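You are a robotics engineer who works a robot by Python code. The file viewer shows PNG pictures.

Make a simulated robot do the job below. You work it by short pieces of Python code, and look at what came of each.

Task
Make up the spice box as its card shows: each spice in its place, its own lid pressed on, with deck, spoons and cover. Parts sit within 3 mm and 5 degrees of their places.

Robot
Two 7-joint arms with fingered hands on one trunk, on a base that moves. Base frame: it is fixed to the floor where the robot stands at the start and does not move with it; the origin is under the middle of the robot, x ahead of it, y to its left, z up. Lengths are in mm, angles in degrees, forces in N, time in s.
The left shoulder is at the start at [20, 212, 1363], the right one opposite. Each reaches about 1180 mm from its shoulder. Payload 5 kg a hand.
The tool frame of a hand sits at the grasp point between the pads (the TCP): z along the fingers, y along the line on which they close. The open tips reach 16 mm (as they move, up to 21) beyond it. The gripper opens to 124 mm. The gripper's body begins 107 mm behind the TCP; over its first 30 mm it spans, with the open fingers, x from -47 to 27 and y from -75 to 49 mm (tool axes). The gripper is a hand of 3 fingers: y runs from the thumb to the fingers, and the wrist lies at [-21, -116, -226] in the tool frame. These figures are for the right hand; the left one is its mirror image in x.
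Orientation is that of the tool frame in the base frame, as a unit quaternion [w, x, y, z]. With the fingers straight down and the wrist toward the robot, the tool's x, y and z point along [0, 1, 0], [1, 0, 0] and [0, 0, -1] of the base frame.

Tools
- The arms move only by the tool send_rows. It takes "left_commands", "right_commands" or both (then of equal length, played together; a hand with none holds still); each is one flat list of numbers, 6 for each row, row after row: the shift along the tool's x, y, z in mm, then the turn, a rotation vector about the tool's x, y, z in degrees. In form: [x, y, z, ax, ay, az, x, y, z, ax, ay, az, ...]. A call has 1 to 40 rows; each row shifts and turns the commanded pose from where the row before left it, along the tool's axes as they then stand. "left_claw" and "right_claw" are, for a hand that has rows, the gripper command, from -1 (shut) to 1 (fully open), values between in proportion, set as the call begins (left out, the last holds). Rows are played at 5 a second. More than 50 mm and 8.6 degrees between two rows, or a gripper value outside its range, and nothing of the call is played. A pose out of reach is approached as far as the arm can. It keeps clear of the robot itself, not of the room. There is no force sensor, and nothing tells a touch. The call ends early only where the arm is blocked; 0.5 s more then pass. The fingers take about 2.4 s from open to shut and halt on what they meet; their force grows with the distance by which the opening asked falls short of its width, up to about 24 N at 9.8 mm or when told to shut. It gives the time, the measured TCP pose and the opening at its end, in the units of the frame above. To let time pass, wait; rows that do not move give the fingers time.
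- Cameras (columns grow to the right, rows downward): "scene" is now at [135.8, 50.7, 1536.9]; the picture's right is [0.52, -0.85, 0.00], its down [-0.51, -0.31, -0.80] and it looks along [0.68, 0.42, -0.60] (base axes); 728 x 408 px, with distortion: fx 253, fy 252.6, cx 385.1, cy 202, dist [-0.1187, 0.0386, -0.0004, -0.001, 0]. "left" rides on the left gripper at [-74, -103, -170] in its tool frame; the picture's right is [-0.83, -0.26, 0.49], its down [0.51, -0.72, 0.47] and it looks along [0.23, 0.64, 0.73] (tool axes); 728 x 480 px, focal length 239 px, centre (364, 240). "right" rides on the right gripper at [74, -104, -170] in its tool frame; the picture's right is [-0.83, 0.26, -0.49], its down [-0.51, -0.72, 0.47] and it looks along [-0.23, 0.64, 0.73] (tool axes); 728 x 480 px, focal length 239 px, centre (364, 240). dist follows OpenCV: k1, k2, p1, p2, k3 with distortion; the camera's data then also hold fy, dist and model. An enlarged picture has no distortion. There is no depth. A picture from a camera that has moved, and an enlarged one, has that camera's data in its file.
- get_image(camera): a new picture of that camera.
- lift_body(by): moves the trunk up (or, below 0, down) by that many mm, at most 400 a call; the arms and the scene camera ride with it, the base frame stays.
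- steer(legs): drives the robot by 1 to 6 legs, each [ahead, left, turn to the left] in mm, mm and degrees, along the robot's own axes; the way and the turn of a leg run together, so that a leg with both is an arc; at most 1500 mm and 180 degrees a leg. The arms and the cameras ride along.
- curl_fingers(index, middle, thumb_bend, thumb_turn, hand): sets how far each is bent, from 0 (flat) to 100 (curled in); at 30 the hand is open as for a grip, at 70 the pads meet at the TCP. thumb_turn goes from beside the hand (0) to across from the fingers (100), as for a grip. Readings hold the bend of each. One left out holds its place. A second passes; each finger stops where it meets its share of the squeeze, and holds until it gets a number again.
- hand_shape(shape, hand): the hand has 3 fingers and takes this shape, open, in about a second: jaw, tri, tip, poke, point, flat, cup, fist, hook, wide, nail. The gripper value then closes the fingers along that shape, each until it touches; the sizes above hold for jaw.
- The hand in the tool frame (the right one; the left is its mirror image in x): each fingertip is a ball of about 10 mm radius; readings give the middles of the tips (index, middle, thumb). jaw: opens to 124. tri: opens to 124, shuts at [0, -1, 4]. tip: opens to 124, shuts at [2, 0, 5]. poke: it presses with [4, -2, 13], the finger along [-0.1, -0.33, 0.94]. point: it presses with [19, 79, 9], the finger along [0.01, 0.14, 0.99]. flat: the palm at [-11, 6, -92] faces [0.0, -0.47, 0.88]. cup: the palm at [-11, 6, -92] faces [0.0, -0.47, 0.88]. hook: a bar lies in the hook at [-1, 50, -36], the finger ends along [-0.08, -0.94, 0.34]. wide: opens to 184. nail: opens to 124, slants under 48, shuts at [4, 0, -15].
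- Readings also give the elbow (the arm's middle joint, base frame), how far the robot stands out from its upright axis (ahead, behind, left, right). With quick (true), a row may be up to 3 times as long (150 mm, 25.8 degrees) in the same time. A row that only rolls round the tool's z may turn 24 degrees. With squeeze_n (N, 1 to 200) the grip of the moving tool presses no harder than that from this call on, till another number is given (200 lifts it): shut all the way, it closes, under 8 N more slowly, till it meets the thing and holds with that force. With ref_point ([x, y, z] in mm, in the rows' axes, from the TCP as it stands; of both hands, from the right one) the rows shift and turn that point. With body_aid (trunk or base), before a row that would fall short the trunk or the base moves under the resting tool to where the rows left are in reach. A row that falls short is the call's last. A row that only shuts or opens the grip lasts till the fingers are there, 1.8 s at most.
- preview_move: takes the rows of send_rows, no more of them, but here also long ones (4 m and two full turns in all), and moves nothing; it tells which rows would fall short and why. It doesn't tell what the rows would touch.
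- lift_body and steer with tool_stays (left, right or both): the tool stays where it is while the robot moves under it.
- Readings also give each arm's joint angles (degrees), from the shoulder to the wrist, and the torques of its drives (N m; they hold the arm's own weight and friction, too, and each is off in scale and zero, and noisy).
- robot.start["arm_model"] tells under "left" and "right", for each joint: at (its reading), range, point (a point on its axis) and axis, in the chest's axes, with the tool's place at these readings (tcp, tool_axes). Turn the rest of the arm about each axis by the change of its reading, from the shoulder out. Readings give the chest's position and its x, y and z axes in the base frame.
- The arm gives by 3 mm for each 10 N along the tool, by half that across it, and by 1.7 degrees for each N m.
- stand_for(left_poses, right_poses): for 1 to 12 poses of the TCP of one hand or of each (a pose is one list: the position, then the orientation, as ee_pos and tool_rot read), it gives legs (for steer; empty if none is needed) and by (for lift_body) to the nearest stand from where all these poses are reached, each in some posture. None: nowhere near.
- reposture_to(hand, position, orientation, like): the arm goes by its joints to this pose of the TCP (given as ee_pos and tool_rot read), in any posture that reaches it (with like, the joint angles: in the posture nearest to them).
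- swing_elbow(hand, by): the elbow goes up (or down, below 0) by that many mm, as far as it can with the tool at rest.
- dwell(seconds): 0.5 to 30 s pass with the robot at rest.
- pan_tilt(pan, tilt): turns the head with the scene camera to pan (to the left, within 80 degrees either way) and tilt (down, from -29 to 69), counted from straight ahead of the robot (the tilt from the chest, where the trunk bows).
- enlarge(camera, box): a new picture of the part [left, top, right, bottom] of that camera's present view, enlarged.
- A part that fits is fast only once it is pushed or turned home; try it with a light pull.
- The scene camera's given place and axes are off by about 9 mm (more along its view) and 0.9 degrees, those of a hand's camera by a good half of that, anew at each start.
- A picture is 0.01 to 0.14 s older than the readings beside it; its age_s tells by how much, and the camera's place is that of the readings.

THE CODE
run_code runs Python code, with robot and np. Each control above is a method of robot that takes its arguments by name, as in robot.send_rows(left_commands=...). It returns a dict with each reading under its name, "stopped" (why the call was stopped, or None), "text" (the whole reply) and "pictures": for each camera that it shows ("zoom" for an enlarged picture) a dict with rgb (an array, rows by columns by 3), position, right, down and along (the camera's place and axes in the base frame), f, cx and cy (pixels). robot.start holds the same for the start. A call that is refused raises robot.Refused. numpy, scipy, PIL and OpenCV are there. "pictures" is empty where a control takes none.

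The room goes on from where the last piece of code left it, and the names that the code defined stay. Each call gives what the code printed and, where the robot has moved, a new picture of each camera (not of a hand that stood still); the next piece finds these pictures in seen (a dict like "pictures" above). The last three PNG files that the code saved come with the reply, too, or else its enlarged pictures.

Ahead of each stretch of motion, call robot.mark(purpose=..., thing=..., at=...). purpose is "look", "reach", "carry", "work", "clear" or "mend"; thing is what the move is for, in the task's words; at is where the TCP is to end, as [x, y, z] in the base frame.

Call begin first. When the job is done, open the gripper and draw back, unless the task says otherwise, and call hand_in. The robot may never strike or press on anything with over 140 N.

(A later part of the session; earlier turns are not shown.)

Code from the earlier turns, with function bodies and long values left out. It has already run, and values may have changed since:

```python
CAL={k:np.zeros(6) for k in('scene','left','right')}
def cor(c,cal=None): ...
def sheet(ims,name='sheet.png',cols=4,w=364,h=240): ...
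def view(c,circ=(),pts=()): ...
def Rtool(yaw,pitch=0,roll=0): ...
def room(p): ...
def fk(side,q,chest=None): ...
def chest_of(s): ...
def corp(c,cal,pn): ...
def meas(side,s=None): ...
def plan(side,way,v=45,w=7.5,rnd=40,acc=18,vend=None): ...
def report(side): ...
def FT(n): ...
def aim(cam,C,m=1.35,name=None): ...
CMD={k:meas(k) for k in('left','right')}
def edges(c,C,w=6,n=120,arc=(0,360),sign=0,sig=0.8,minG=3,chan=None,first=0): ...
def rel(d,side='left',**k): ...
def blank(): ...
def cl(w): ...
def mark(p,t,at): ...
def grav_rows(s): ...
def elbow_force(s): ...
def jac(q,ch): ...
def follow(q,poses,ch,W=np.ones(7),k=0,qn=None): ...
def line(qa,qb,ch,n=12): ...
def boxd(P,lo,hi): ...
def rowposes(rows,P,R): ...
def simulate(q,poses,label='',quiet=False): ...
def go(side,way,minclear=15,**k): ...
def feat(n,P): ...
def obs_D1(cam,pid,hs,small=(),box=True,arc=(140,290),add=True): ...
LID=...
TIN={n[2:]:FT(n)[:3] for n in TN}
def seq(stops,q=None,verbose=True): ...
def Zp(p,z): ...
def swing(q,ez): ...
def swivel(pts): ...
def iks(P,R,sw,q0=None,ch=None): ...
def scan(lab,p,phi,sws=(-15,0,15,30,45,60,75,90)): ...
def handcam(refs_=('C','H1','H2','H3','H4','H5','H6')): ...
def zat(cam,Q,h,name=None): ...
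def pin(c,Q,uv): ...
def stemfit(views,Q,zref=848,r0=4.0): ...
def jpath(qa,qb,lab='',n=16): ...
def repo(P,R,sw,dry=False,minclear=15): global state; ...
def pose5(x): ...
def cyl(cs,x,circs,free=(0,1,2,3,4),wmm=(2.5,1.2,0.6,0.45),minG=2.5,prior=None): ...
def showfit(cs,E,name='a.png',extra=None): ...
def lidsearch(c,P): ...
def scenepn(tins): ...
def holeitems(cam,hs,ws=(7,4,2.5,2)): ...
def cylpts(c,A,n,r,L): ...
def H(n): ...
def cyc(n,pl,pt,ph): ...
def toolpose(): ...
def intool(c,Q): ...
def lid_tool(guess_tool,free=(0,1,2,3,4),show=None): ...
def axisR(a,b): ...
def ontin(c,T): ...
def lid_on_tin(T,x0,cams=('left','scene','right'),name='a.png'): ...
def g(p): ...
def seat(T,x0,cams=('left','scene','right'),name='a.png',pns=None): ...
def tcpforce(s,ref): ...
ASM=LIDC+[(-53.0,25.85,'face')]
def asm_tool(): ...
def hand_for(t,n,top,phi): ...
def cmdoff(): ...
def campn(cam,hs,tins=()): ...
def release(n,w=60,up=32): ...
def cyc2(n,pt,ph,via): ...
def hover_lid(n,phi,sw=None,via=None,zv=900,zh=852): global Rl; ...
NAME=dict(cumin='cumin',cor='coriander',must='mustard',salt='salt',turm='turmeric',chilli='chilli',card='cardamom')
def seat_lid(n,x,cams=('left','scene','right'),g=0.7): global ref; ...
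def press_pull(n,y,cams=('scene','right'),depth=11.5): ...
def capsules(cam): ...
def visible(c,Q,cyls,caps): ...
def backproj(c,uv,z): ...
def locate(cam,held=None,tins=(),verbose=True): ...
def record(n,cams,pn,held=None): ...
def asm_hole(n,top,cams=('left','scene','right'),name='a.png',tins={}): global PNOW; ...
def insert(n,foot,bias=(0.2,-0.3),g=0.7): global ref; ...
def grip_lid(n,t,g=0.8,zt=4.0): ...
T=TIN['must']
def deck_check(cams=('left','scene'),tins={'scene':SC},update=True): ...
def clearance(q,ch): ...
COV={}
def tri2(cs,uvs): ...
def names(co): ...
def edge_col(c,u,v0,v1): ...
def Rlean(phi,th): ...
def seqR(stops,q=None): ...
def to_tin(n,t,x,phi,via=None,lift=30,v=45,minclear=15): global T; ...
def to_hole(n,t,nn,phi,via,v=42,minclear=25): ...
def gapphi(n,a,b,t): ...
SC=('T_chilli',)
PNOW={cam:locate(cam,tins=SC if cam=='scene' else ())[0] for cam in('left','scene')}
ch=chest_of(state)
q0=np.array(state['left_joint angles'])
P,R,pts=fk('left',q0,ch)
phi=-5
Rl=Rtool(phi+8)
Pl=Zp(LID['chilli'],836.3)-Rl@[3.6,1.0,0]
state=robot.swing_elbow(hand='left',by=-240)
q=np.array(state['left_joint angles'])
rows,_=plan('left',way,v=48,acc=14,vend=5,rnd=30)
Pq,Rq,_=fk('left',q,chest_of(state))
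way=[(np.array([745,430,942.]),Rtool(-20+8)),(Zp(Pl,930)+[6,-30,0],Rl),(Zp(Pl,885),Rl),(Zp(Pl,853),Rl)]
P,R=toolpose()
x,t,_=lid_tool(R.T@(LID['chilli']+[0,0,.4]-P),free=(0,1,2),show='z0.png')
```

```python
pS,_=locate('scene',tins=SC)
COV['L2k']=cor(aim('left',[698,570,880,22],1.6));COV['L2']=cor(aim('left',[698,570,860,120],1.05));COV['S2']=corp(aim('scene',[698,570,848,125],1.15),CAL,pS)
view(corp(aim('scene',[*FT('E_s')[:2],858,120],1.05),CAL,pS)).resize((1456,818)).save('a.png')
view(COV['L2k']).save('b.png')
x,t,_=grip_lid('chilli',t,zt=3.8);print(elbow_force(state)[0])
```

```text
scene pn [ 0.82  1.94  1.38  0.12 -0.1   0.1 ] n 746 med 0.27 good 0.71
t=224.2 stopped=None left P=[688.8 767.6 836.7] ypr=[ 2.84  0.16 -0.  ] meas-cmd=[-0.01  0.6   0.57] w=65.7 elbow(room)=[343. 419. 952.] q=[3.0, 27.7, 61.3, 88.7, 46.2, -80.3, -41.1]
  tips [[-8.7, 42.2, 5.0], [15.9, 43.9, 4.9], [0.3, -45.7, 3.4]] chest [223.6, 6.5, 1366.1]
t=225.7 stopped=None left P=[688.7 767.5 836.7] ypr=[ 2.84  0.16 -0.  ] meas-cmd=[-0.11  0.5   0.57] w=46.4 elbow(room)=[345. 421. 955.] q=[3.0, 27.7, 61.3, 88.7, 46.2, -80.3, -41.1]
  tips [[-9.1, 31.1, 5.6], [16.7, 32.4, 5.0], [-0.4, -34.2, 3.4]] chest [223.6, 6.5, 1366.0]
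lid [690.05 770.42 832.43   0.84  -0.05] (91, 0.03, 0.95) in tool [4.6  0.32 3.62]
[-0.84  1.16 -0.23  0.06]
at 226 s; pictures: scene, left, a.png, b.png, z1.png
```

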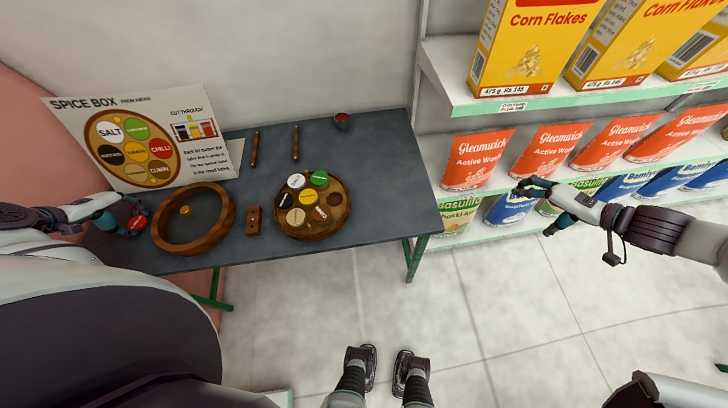

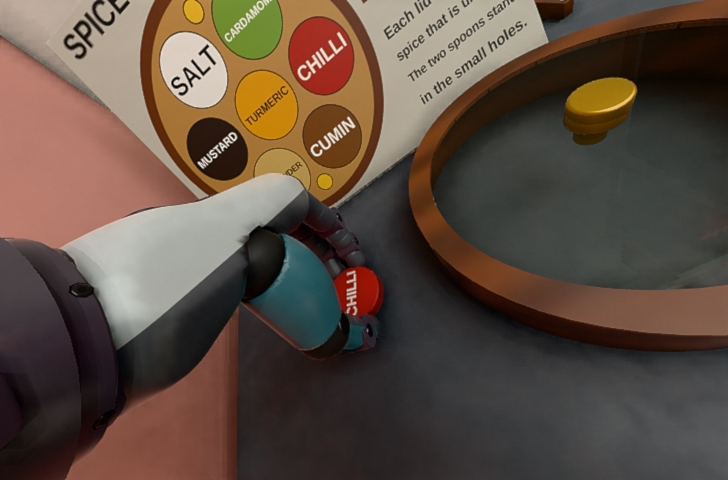

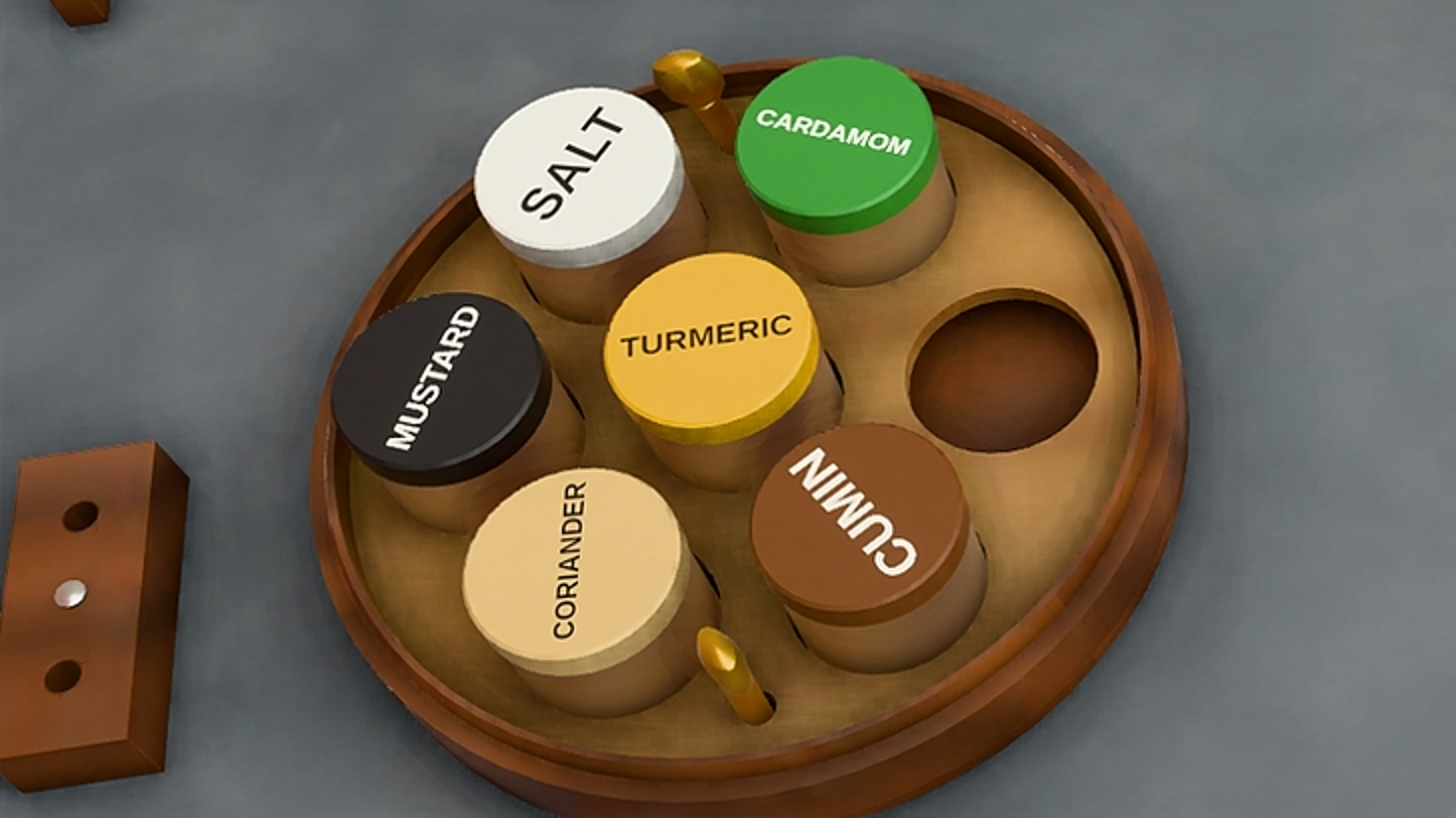

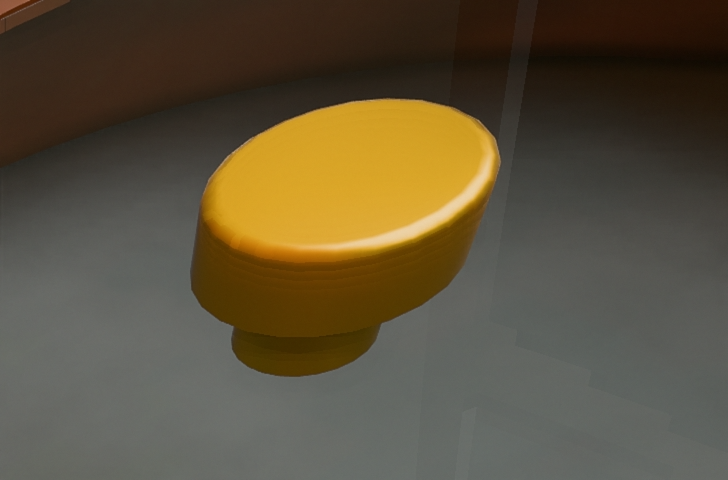

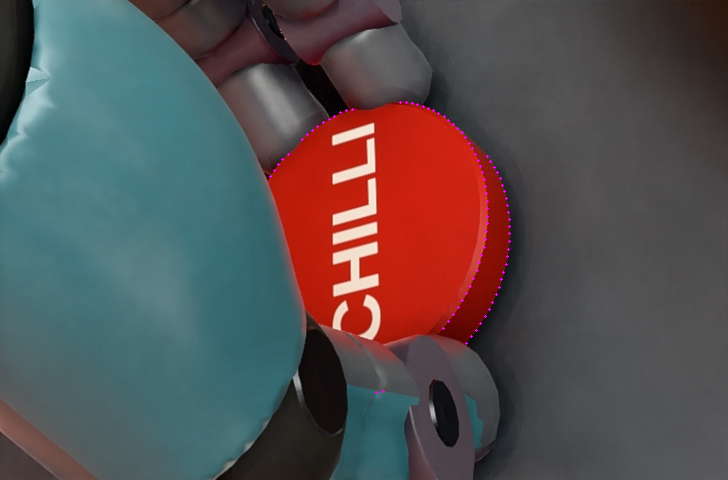

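```python
P=CMD['left'][0].copy()
to_tin('chilli',t,x,-75,via=[([700,735,925],None),([745,560,940],Rtool(-22+8)),([860,300,935],Rtool(-55+8)),([1020,160,915],'t')],lift=45,v=48,minclear=12)
x=lid_on_tin(T,[*(T+[0,0,20]),0,0],cams=('left','scene','right'))
```

```text
[1085.44  135.    886.72] [-67.     0.16  -0.  ]
t=231.9 stopped=None left P=[1087.6  135.3  886.4] ypr=[-67.16   0.11  -0.02] meas-cmd=[ 2.16  0.3  -0.32] w=45.1 elbow(room)=[ 659.  196. 1037.] q=[52.1, 16.6, -3.8, 63.4, 47.8, -85.1, -58.6]
  tips [[-8.8, 29.1, 4.7], [16.7, 32.4, 5.0], [-0.4, -34.2, 3.4]] chest [223.8, 6.5, 1365.9]
  left tin seen off [ 0.65 -0.31 -0.28] (70, 0.04, 0.9)
  scene tin seen off [-0.63 -0.28  0.23] (106, 0.05, 1.0)
  right tin seen off [ 0.23 -0.76  0.08] (88, 0.03, 0.99)
lid - tin [ 3.85  0.7  19.97] lean [ 0.61 -0.45] (304, 0.06, 0.94)
   alone left [ 3.21  1.18 21.04] [ 1.06 -0.46] (79, 0.02, 0.95)
   alone scene [ 4.96  0.88 19.11] [ 0.58 -0.32] (130, 0.06, 0.95)
   alone right [ 2.47 -0.17 20.53] [ 0.22 -1.02] (112, 0.03, 0.98)
at 232 s; pictures: scene, left, a.png
```

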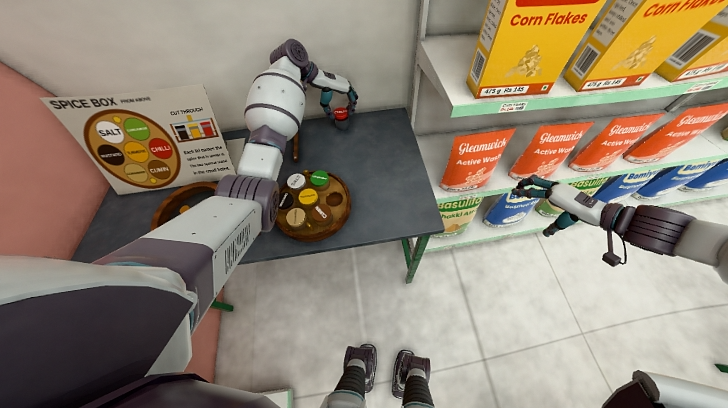

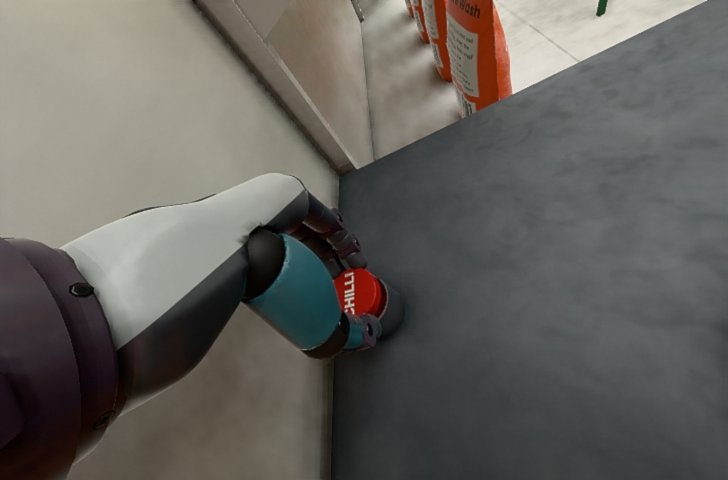

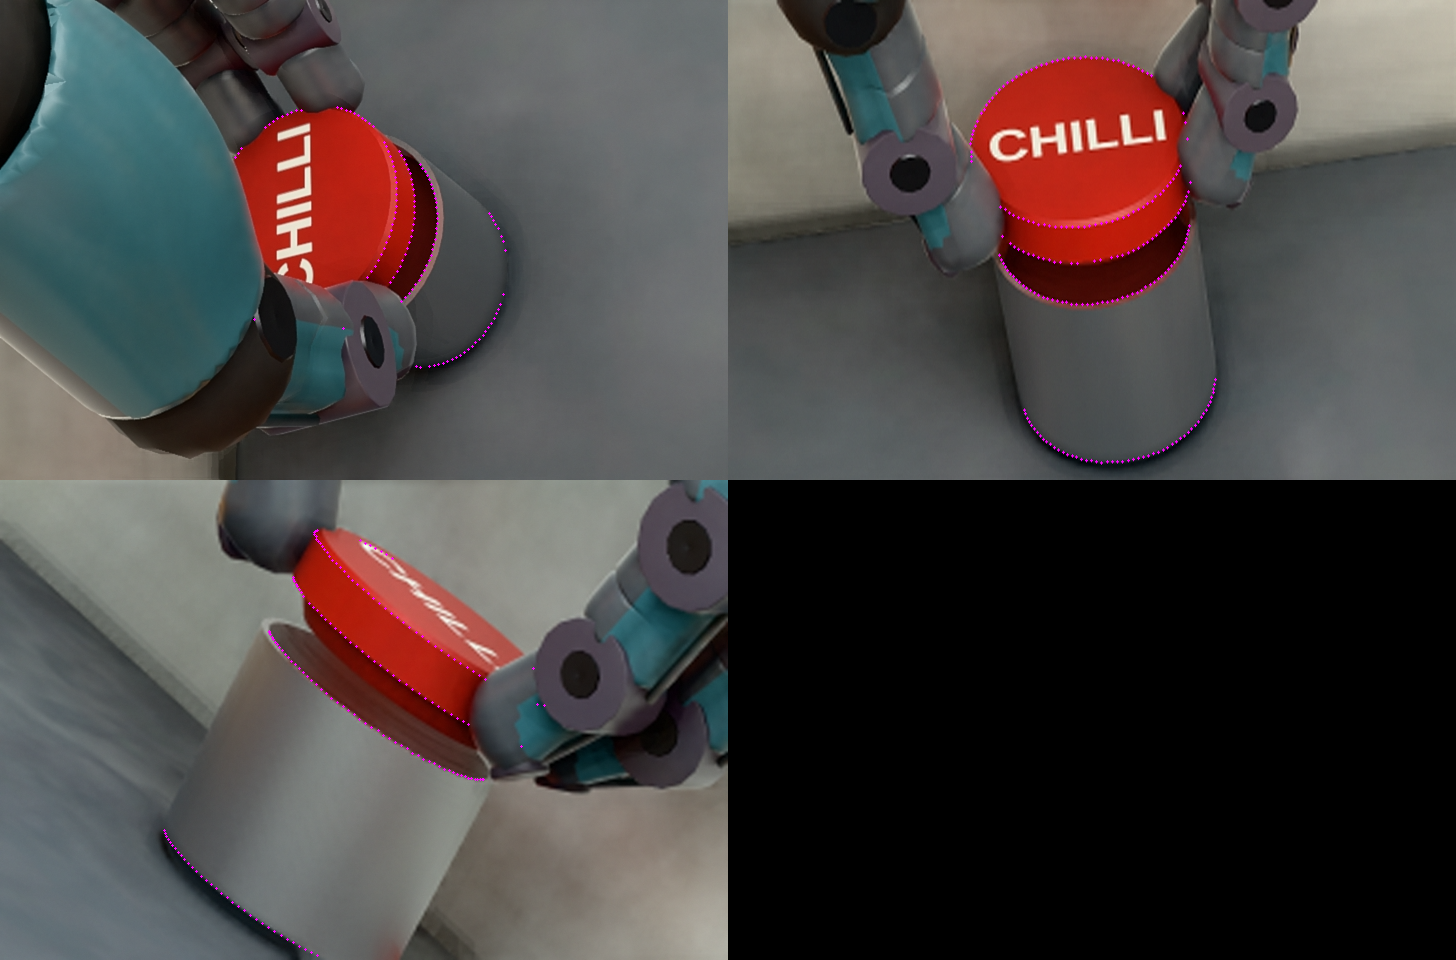

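```python
d=(T[:2]-x[:2])*0.68;mark('work',NAME['chilli']+' lid',CMD['left'][0]+[*d,-10])
rel([*d,-2.8],v=2,acc=1.5)
x=lid_on_tin(T,[*(T+[0,0,17.3]),0,0],cams=('left','scene','right'))
```

```text
t=233.0 stopped=None left P=[1083.8  132.9  884. ] ypr=[-67.16   0.11  -0.02] meas-cmd=[ 0.98 -1.62  0.08] w=45.1 elbow(room)=[ 655.  196. 1033.] q=[51.6, 16.6, -3.8, 64.1, 47.8, -85.1, -58.4]
  tips [[-8.8, 29.1, 4.7], [16.7, 32.4, 5.0], [-0.4, -34.2, 3.4]] chest [223.7, 6.6, 1365.9]
  left tin seen off [0.57 0.85 0.68] (68, 0.05, 0.91)
  scene tin seen off [-0.24 -0.22 -0.18] (104, 0.05, 1.0)
  right tin seen off [ 1.76  0.5  -0.48] (83, 0.04, 0.95)
lid - tin [ 0.48  0.09 18.01] lean [ 0.67 -0.45] (303, 0.06, 0.94)
   alone left [-0.11  0.65 18.99] [ 1.05 -0.53] (77, 0.03, 0.97)
   alone scene [ 1.22  0.13 17.44] [ 0.51 -0.34] (132, 0.07, 0.92)
   alone right [-2.74 -2.51 19.12] [ 0.19 -1.02] (111, 0.03, 0.99)
at 233 s; pictures: scene, left, a.png
```

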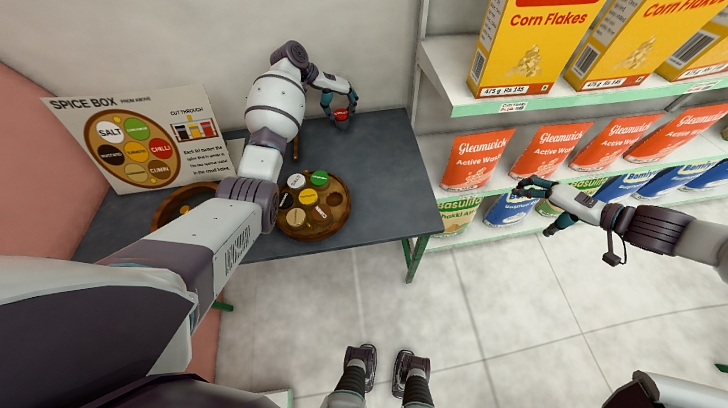

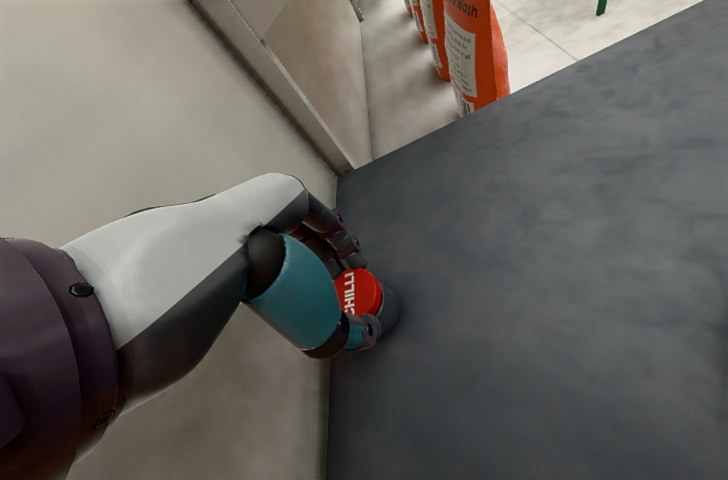

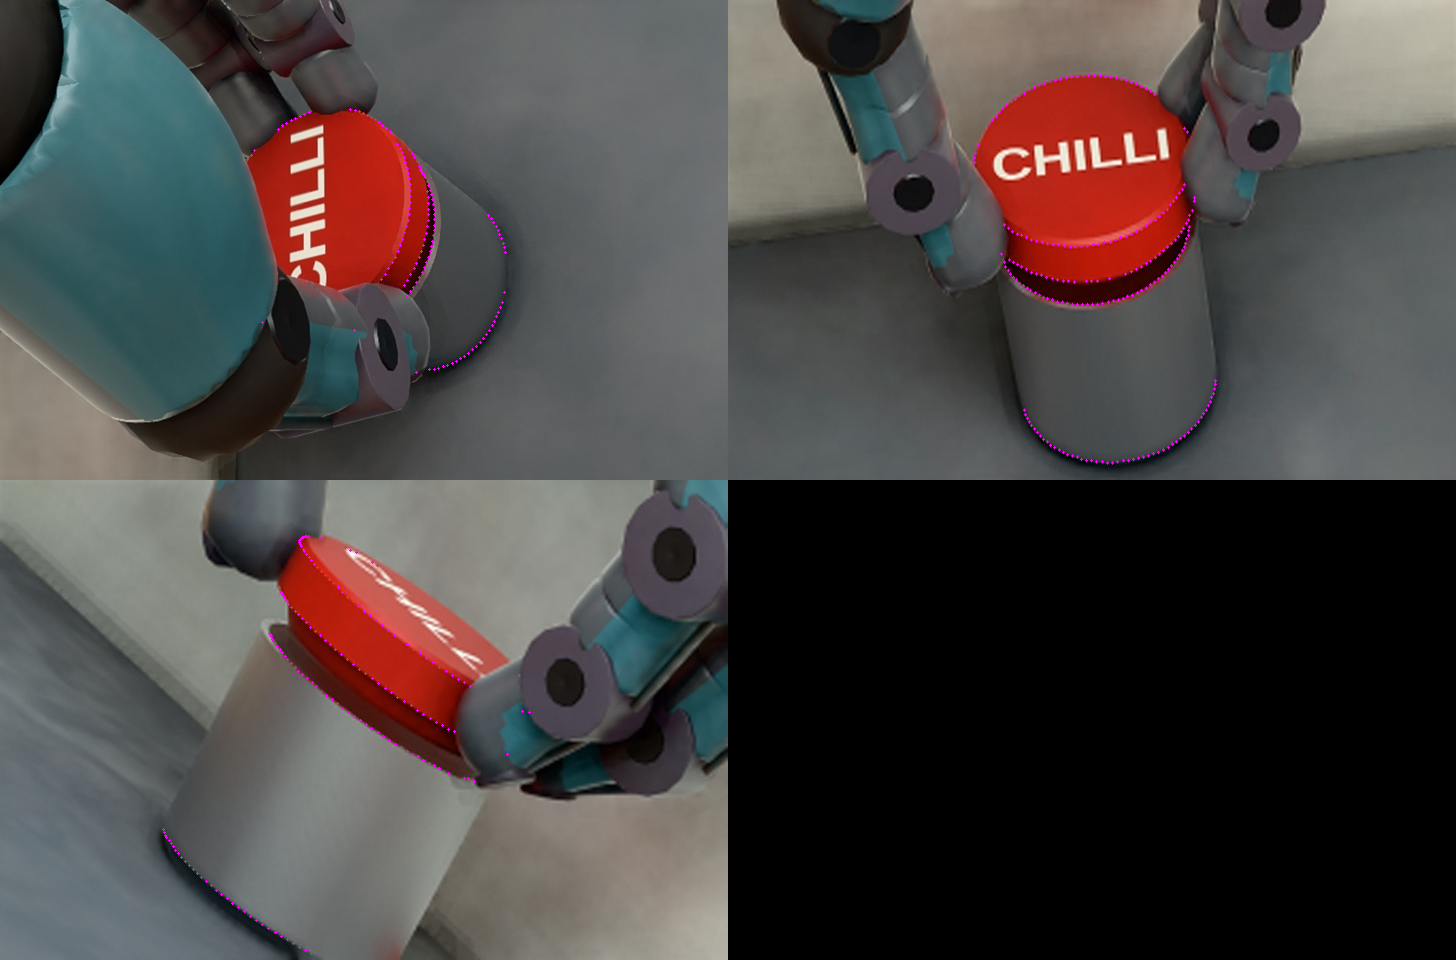

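```python
y=seat_lid('chilli',x,cams=('left','scene','right'),g=0.4)
if y[2]-T[2]<12.3 and np.hypot(*(y[:2]-T[:2]))<1.2 and np.hypot(*y[3:])<2.5: t,nn=press_pull('chilli',y,cams=('scene','right'),depth=11.5)
```

```text
t=234.1 stopped=None left P=[1082.2  134.7  877.2] ypr=[-67.16   0.11  -0.02] meas-cmd=[-0.43  0.21  1.  ] w=45.1 elbow(room)=[ 654.  197. 1030.] q=[51.3, 16.5, -3.9, 63.7, 47.8, -84.6, -58.7]
  tips [[-8.8, 29.1, 4.7], [16.7, 32.4, 5.0], [-0.4, -34.2, 3.4]] chest [223.7, 6.5, 1366.0]
force [0.51 0.04 1.11]
  left foot off [1.5  0.24 0.32] (40, 0.05, 0.88)
  scene foot off [ 0.29 -0.15 -0.8 ] (53, 0.05, 1.0)
  right foot off [ 0.06 -0.94  0.08] (51, 0.01, 0.98)
lid - tin [-0.3  -0.4  11.79] lean [-0.25 -1.13] (322, 0.06, 0.92)
t=235.7 stopped=None left P=[1083.3  133.3  873.9] ypr=[-67.16   0.54   0.36] meas-cmd=[ 0.67 -1.19 10.99] w=45.8 elbow(room)=[ 652.  196. 1033.] q=[51.2, 16.5, -3.8, 63.1, 47.9, -83.7, -59.4]
  tips [[-9.4, 28.7, 4.0], [15.4, 32.1, 4.3], [-1.2, -33.4, 3.5]] chest [221.7, 4.4, 1365.1]
  TORQUE residual [-13.84   0.27  -5.07  -7.27]
force on hand [-2.01  0.02 19.97]
lid [1092.28  134.11  863.26  -11.46    8.17] (58, 0.07, 0.91) in tool [ 8.46  3.69 11.54]
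t=238.0 stopped=None left P=[1082.4  134.3  882.6] ypr=[-67.16   0.22  -0.05] meas-cmd=[-0.23 -0.19 -0.3 ] w=45.3 elbow(room)=[ 655.  194. 1034.] q=[51.4, 16.1, -2.9, 64.1, 47.0, -85.4, -58.8]
  tips [[-9.4, 28.7, 4.0], [15.4, 32.1, 4.3], [-1.2, -33.4, 3.5]] chest [225.6, 4.9, 1366.3]
asm [1092.84  134.25  867.34  -10.15    9.34] (57, 0.07, 0.86) in tool [ 8.46  4.53 14.49]
at 238 s; pictures: scene, a.png, b.png
```

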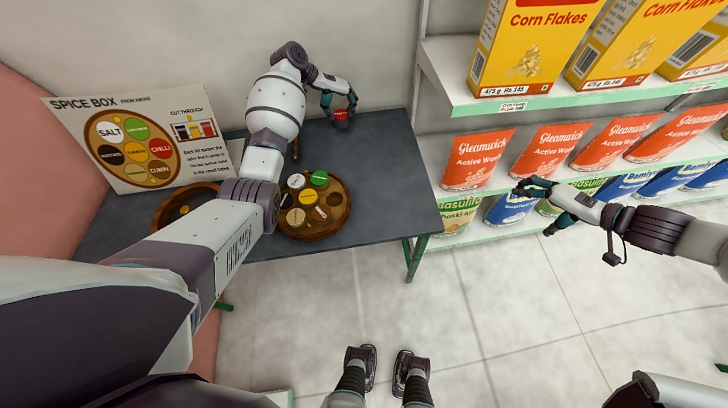

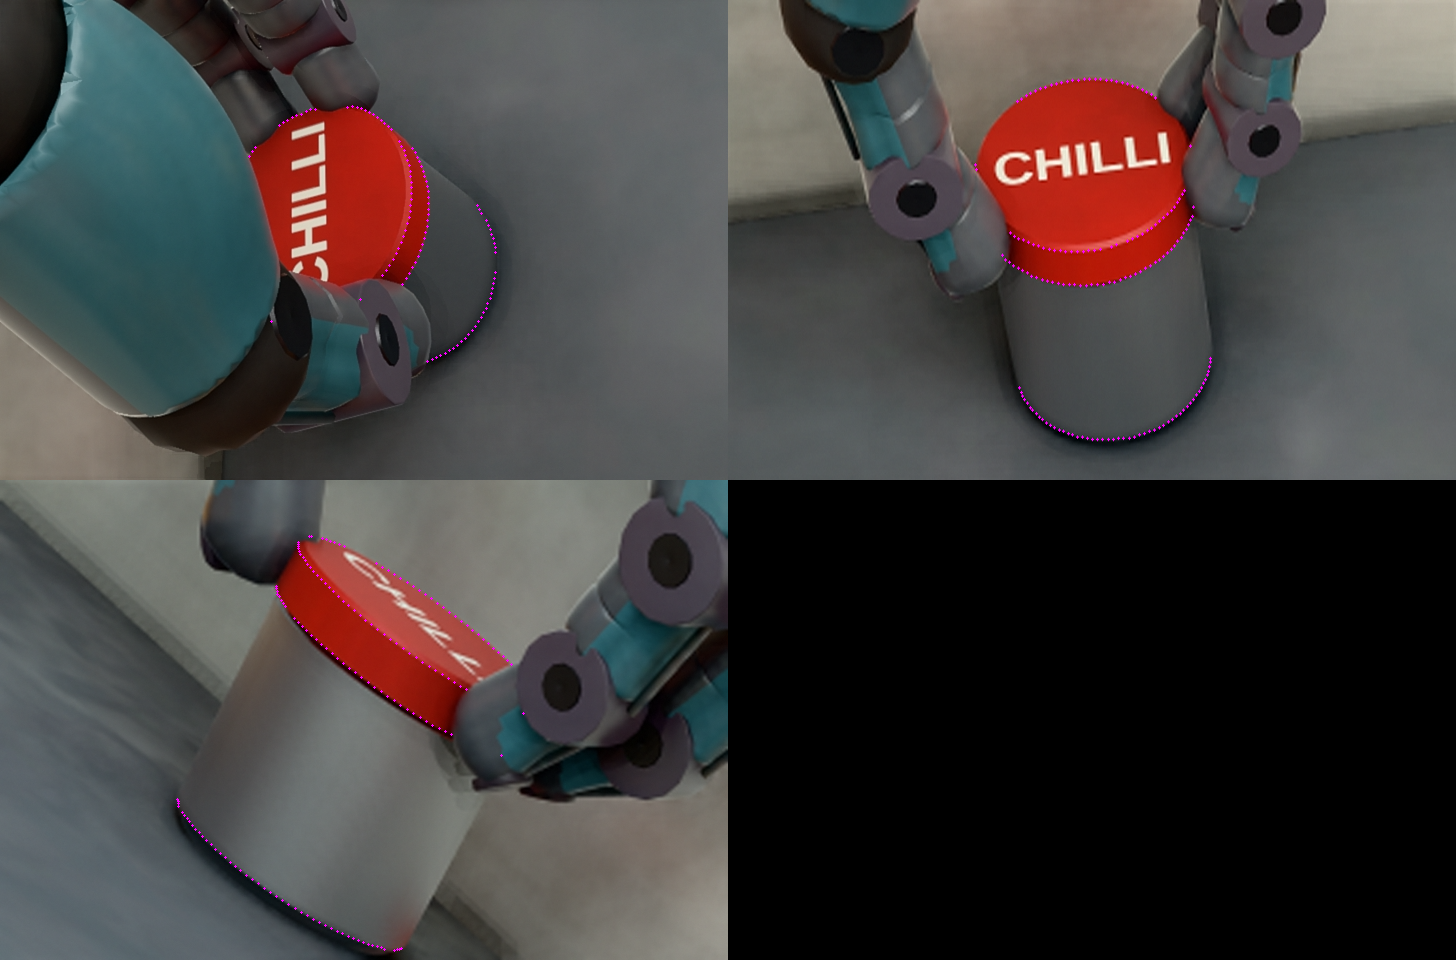

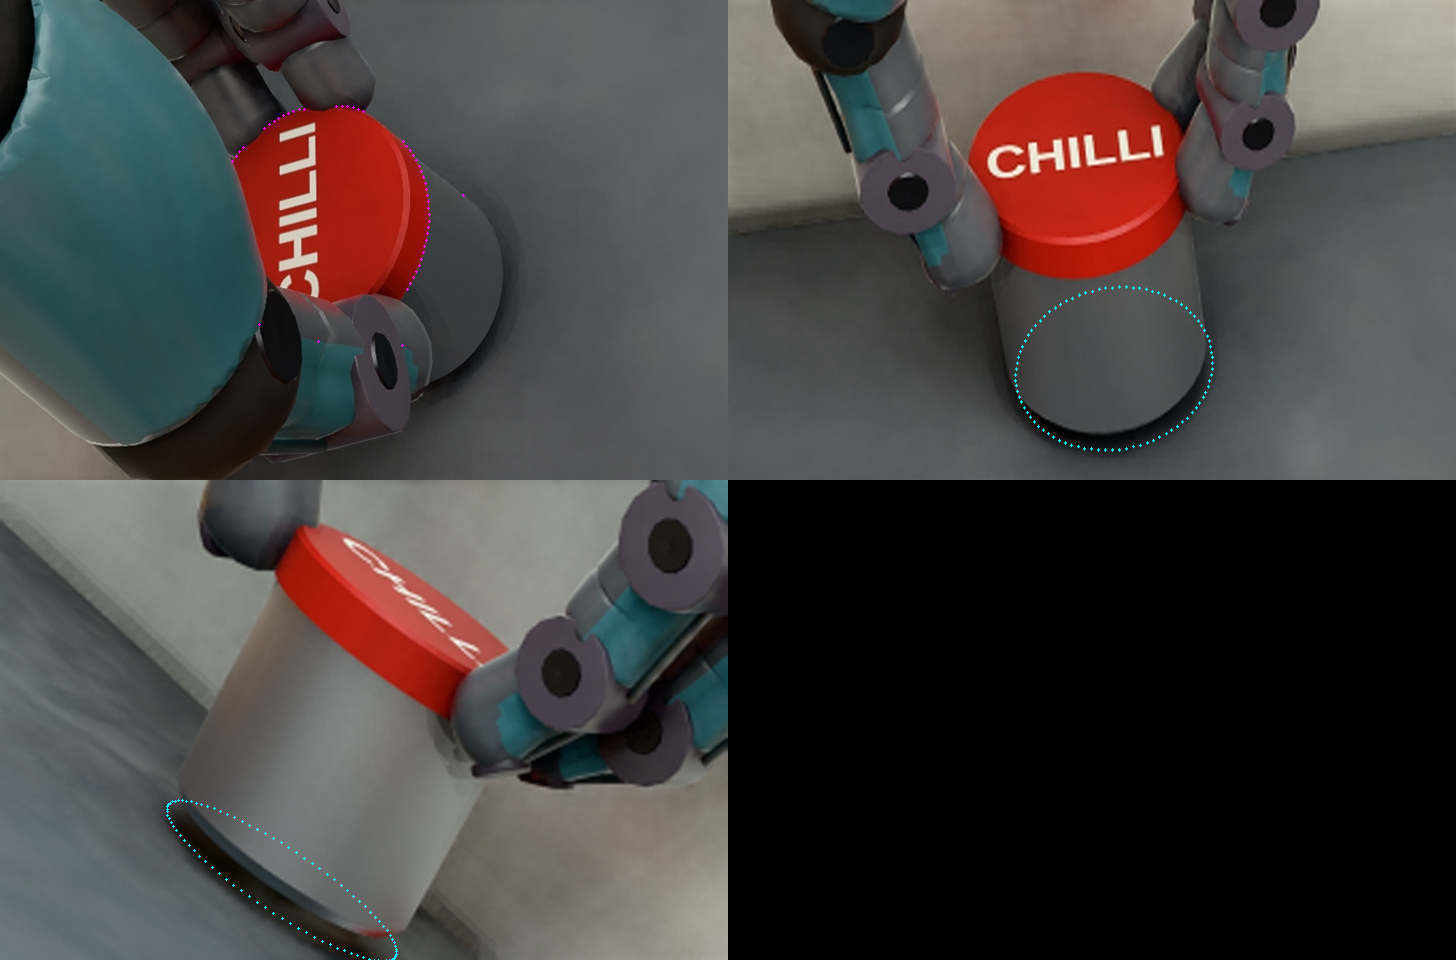

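```python
P,R=toolpose();Q=P+R@np.array([4.8,0.3,3.6])
c=cor(aim('left',[*(Q-[0,0,20]),27],2.1))
x1,E,s=cyl([c],[*Q,0,0],ASM,wmm=(2.5,1.2,.6,.45),prior=[3,3,3,2,2],minG=2);t=intool(c,x1[:3]);nn=(meas('left')[1].T@pose5(x1)[1])[:,2];print(x1,s,t,nn)
cs=[cor(aim(cam,[*(Q-[0,0,25]),27],2.3)) for cam in('scene','right')]
x2,E2,s2=cyl(cs,[*x1[:3],0,0],ASM,wmm=(4,2.5,1.2,.6,.45));print(x2,s2)
sheet(showfit([c],E,None)+showfit(cs,E2,None),'a.png',cols=2,w=728,h=480)
```

```text
[1089.88  137.59  878.52    0.5    -0.44] (118, 0.03, 0.97) [7.02 0.35 3.3 ] [ 0.    0.01 -1.  ]
[1089.22  137.18  878.87    0.85   -0.48] (298, 0.06, 0.86)
at 238 s; pictures: a.png
```

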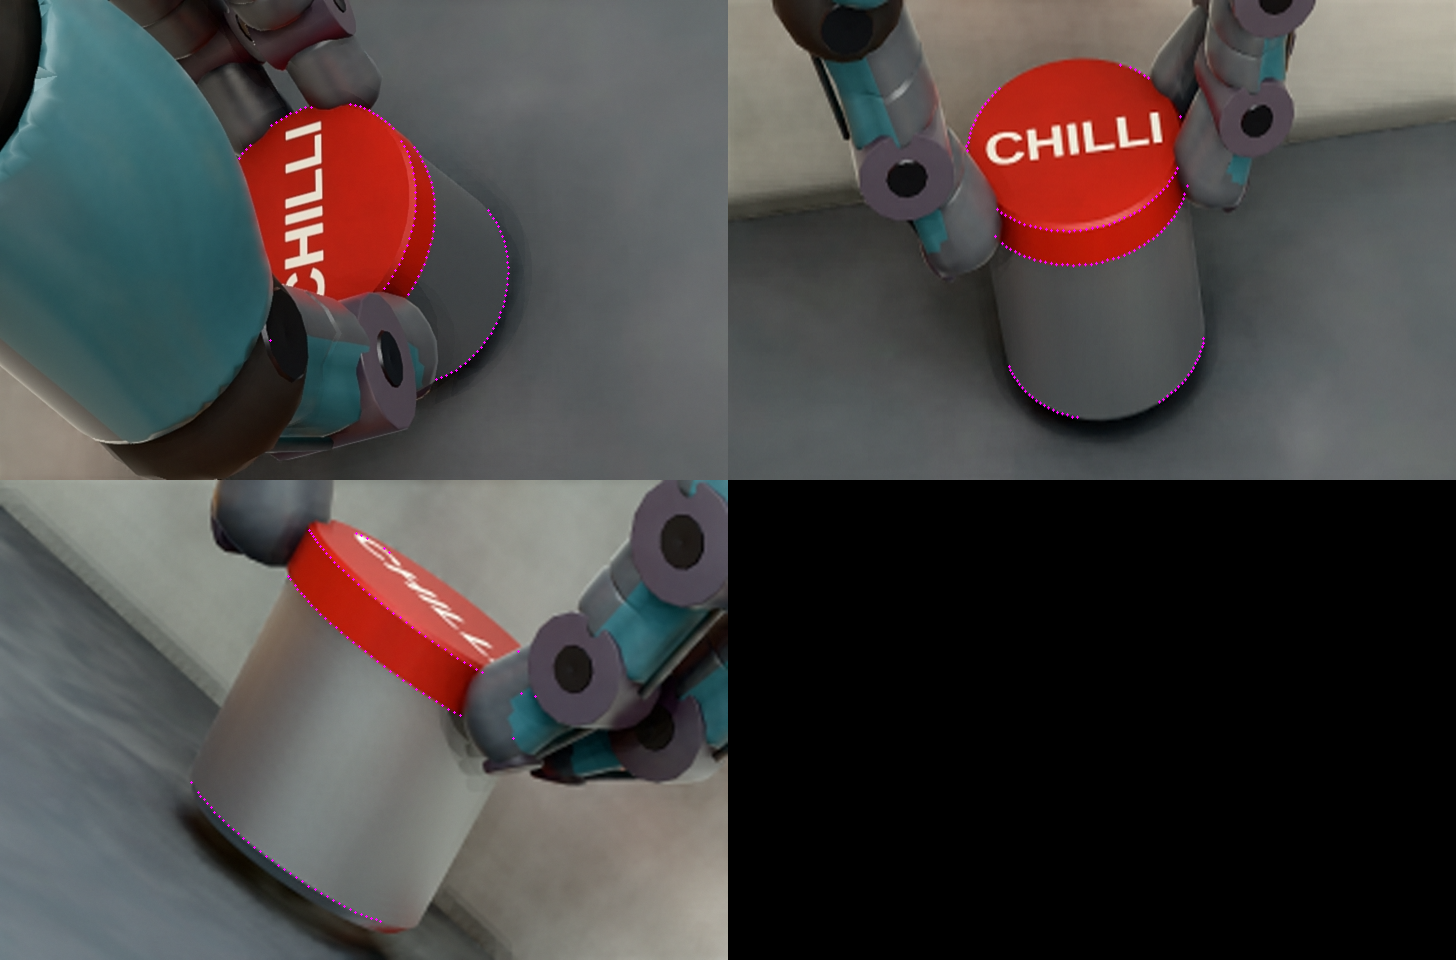

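```python
ph=gapphi('chilli','turm','cumin',t);P=CMD['left'][0].copy()
to_hole('chilli',t,nn,ph,lambda Pt:[(Zp(P,928)+[-10,0,0],None),([900,125,960.],'t'),(Zp(Pt,956),'t')],v=40,minclear=12)
SC=()
x,foot=asm_hole('chilli',903.4,cams=('left','right'))
view(cor(aim('scene',[*Zp(H('chilli'),875),27],3))).save('b.png')
```

```text
gap 120.01747887858397 off 10.718096227093696
[740.95 136.53 907.48] [-62.7    0.82   0.25]
plan q [ 11  16   7 126  47 -97 -37] elbow [381 291 904] near {'upper-table': 19, 'fore-table': 19, 'fing-back': 26} limit j6 13
t=242.5 stopped=None left P=[742.  137.1 907.2] ypr=[-62.93   0.66   0.31] meas-cmd=[ 1.05  0.57 -0.28] w=45.3 elbow(room)=[385. 318. 915.] q=[10.4, 20.1, 4.2, 125.5, 48.8, -93.7, -34.8]
  tips [[-9.4, 28.7, 4.0], [15.4, 32.1, 4.3], [-1.2, -33.4, 3.5]] chest [225.2, 5.1, 1366.6]
  left pn [-1.3   0.61  0.99 -0.06  0.57 -0.07] n 360 med 0.3 good 0.7
  right pn [-4.12 -4.79 -3.22 -0.46  0.28 -0.05] n 303 med 0.29 good 0.68
top - hole [ 0.89  1.39 60.01] lean [ 0.61 -0.17] (247, 0.07, 0.94) foot - hole [0.3  1.56 4.01] grip depth 4.8
at 243 s; pictures: scene, left, a.png, b.png
```

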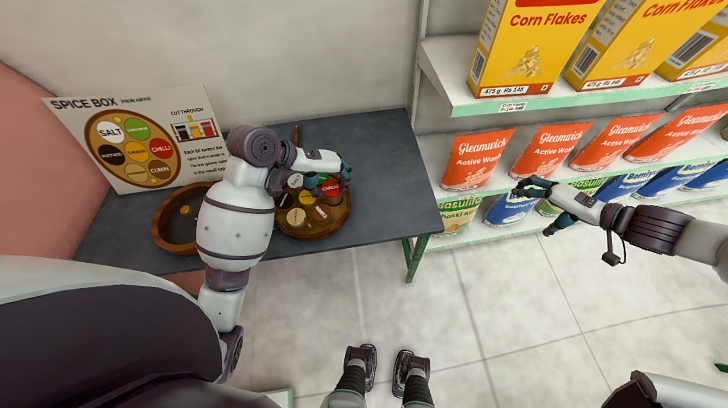

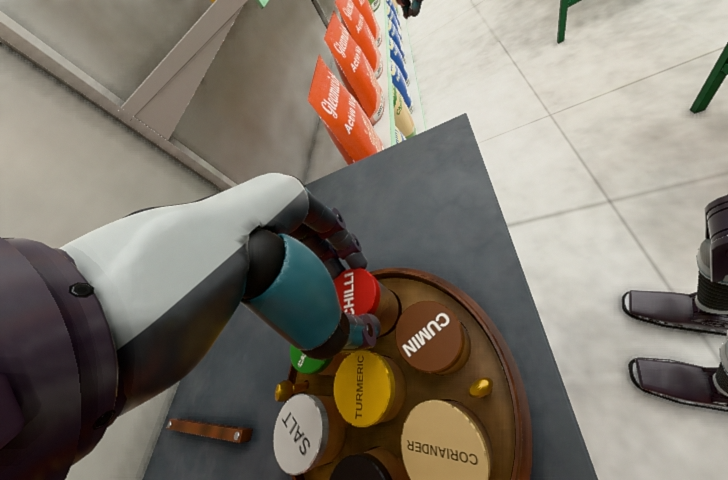

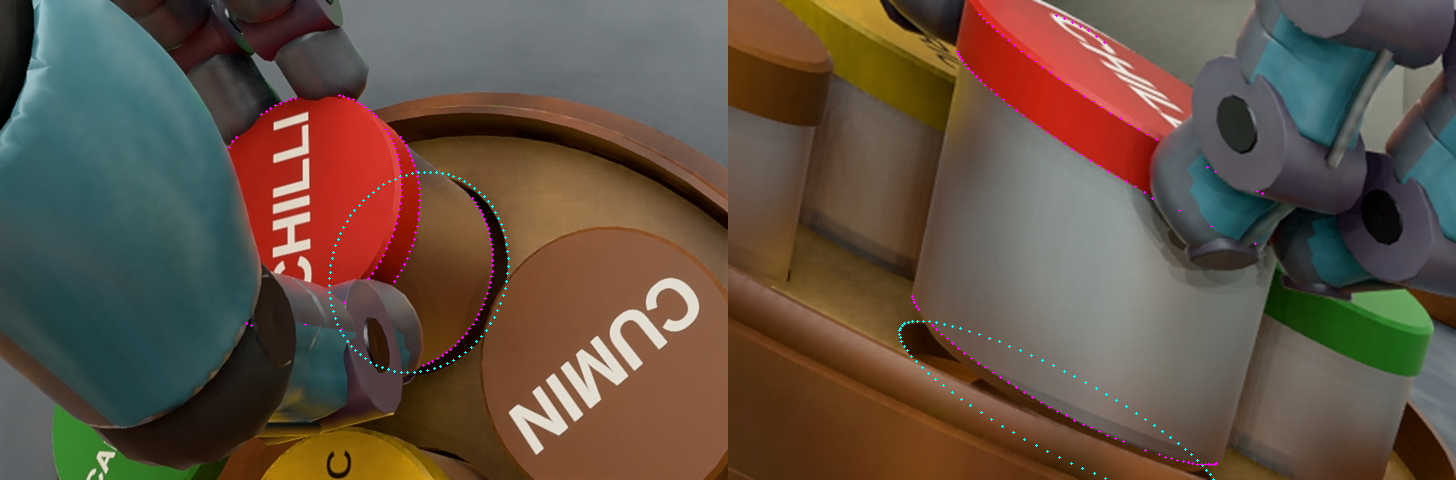

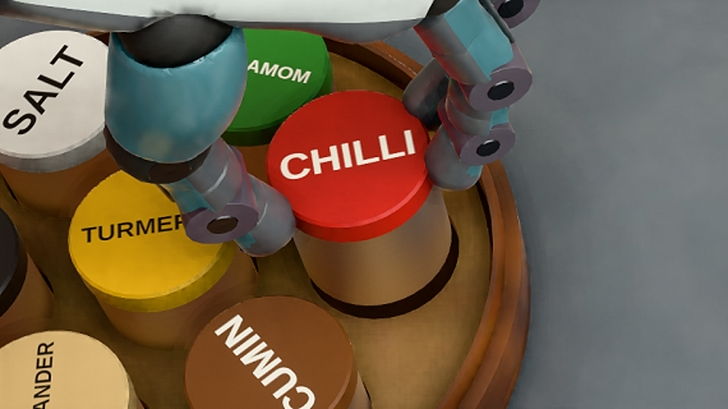

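```python
x,foot=asm_hole('chilli',903.4,cams=('left','scene','right'))
Hh=H('chilli');C=FT('D1_H4');cs=[]
for cam in('left','scene'):
    c=corp(aim(cam,[*Zp(Hh,875),27],2.2),CAL,PNOW[cam]);az=np.degrees(np.arctan2(*(c['position']-Hh)[1::-1]))
    uv=edges(c,C,w=4,arc=(az-60,az+60),minG=4,n=50,sign=1);Q=backproj(c,uv,C[2]);r=np.linalg.norm(Q[:,:2]-C[:2],axis=1)-C[3];a=np.degrees(np.arctan2(*(Q-C[:3]).T[1::-1]))
    print(cam,'az',round(az),[(int(i),round(float(j),1)) for i,j in zip(a,r)][::4])
```

```text
left pn [-1.3   0.59  1.   -0.07  0.57 -0.06] n 357 med 0.29 good 0.69
  scene pn [ 0.06  0.61  0.37 -0.06 -0.02  0.31] n 335 med 0.23 good 0.87
  right pn [-4.18 -4.78 -3.24 -0.46  0.28 -0.05] n 302 med 0.3 good 0.69
top - hole [ 0.68  1.06 60.14] lean [ 0.32 -0.26] (429, 0.07, 0.87) foot - hole [0.37 1.31 4.14] grip depth 4.7
left az 155 [(94, 0.2)]
scene az -160 []
at 243 s; pictures: a.png
```

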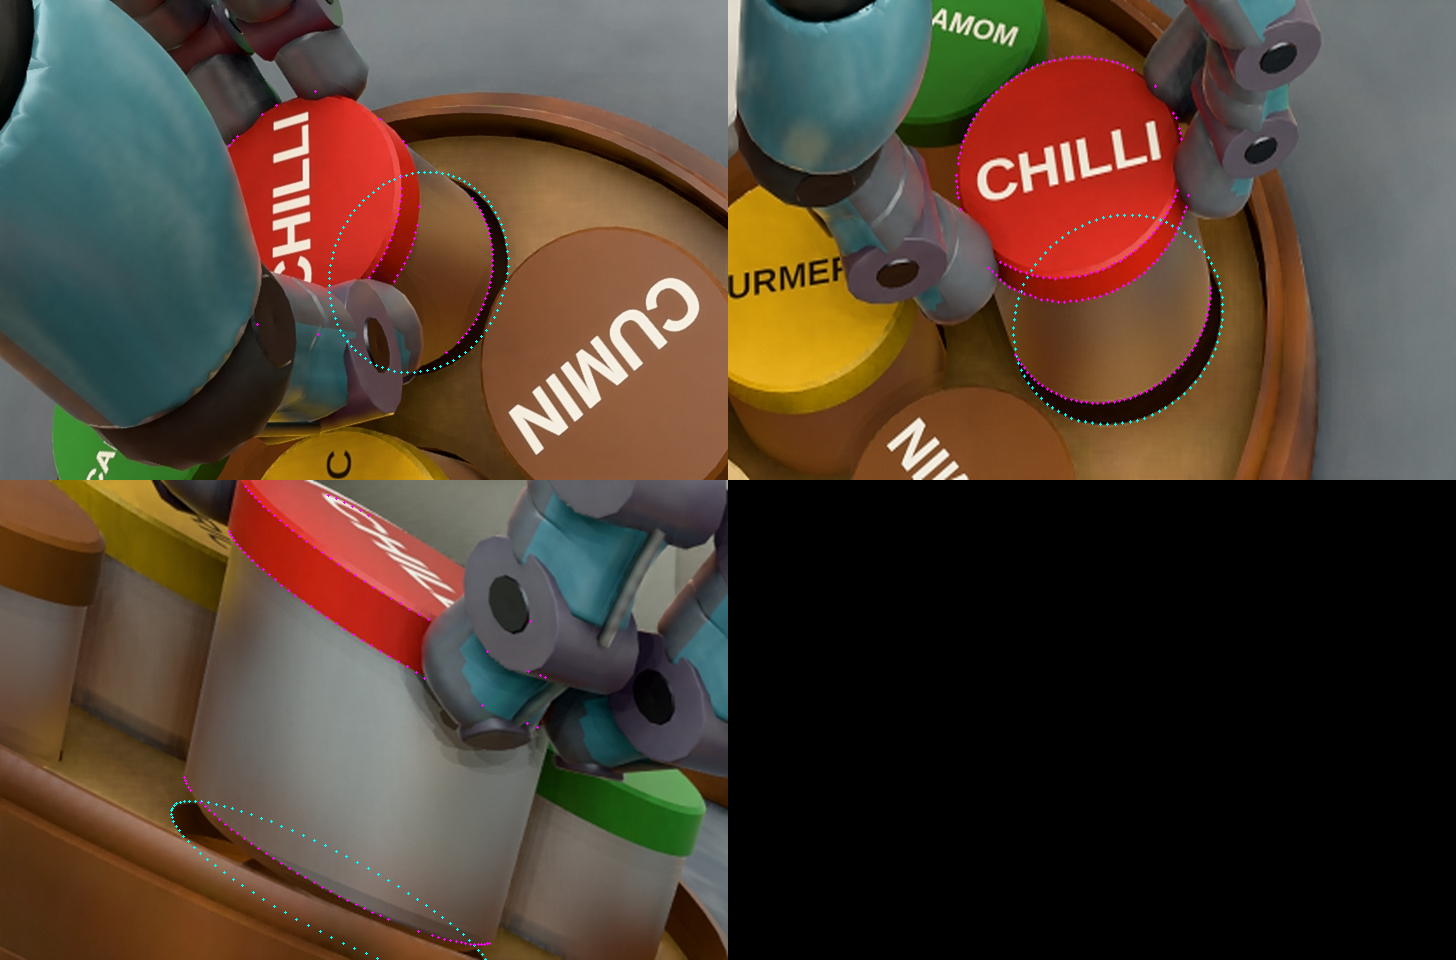

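```python
ok=insert('chilli',foot,bias=(0,0),g=0.6);print(ok)
if ok: release('chilli',w=54,up=38)
```

```text
t=244.4 stopped=None left P=[741.8 136.8 887.7] ypr=[-62.93   0.66   0.31] meas-cmd=[1.07 1.06 2.26] w=45.3 elbow(room)=[376. 321. 912.] q=[9.1, 19.9, 3.7, 124.1, 48.1, -91.4, -36.3]
  tips [[-9.4, 28.7, 4.0], [15.4, 32.1, 4.3], [-1.2, -33.4, 3.5]] chest [225.1, 5.1, 1366.6]
force [-0.11  0.69 -0.28]
  left pn [-0.9   1.34  2.05  0.03  0.54 -0.09] n 320 med 0.27 good 0.73
lid - hole [ 0.96  0.06 39.76] [ 0.1  -0.21] (81, 0.04, 0.95)
True
t=245.9 stopped=None left P=[741.8 137.4 885. ] ypr=[-62.93   0.66   0.31] meas-cmd=[1.07 1.66 0.36] w=54.4 elbow(room)=[375. 318. 912.] q=[9.0, 19.9, 3.6, 124.0, 48.1, -91.2, -36.4]
  tips [[-7.9, 35.8, 4.9], [16.7, 36.3, 3.5], [-0.1, -37.9, 2.6]] chest [225.2, 5.1, 1366.6]
t=247.1 stopped=None left P=[741.4 136.1 922. ] ypr=[-62.93   0.55   0.34] meas-cmd=[ 0.67  0.36 -0.64] w=54.3 elbow(room)=[395. 317. 919.] q=[11.5, 20.5, 4.2, 126.6, 49.4, -95.2, -33.3]
  tips [[-7.9, 35.8, 4.9], [16.7, 36.3, 3.5], [-0.1, -37.9, 2.6]] chest [225.5, 4.9, 1366.4]
at 247 s; pictures: scene, left, b.png
```

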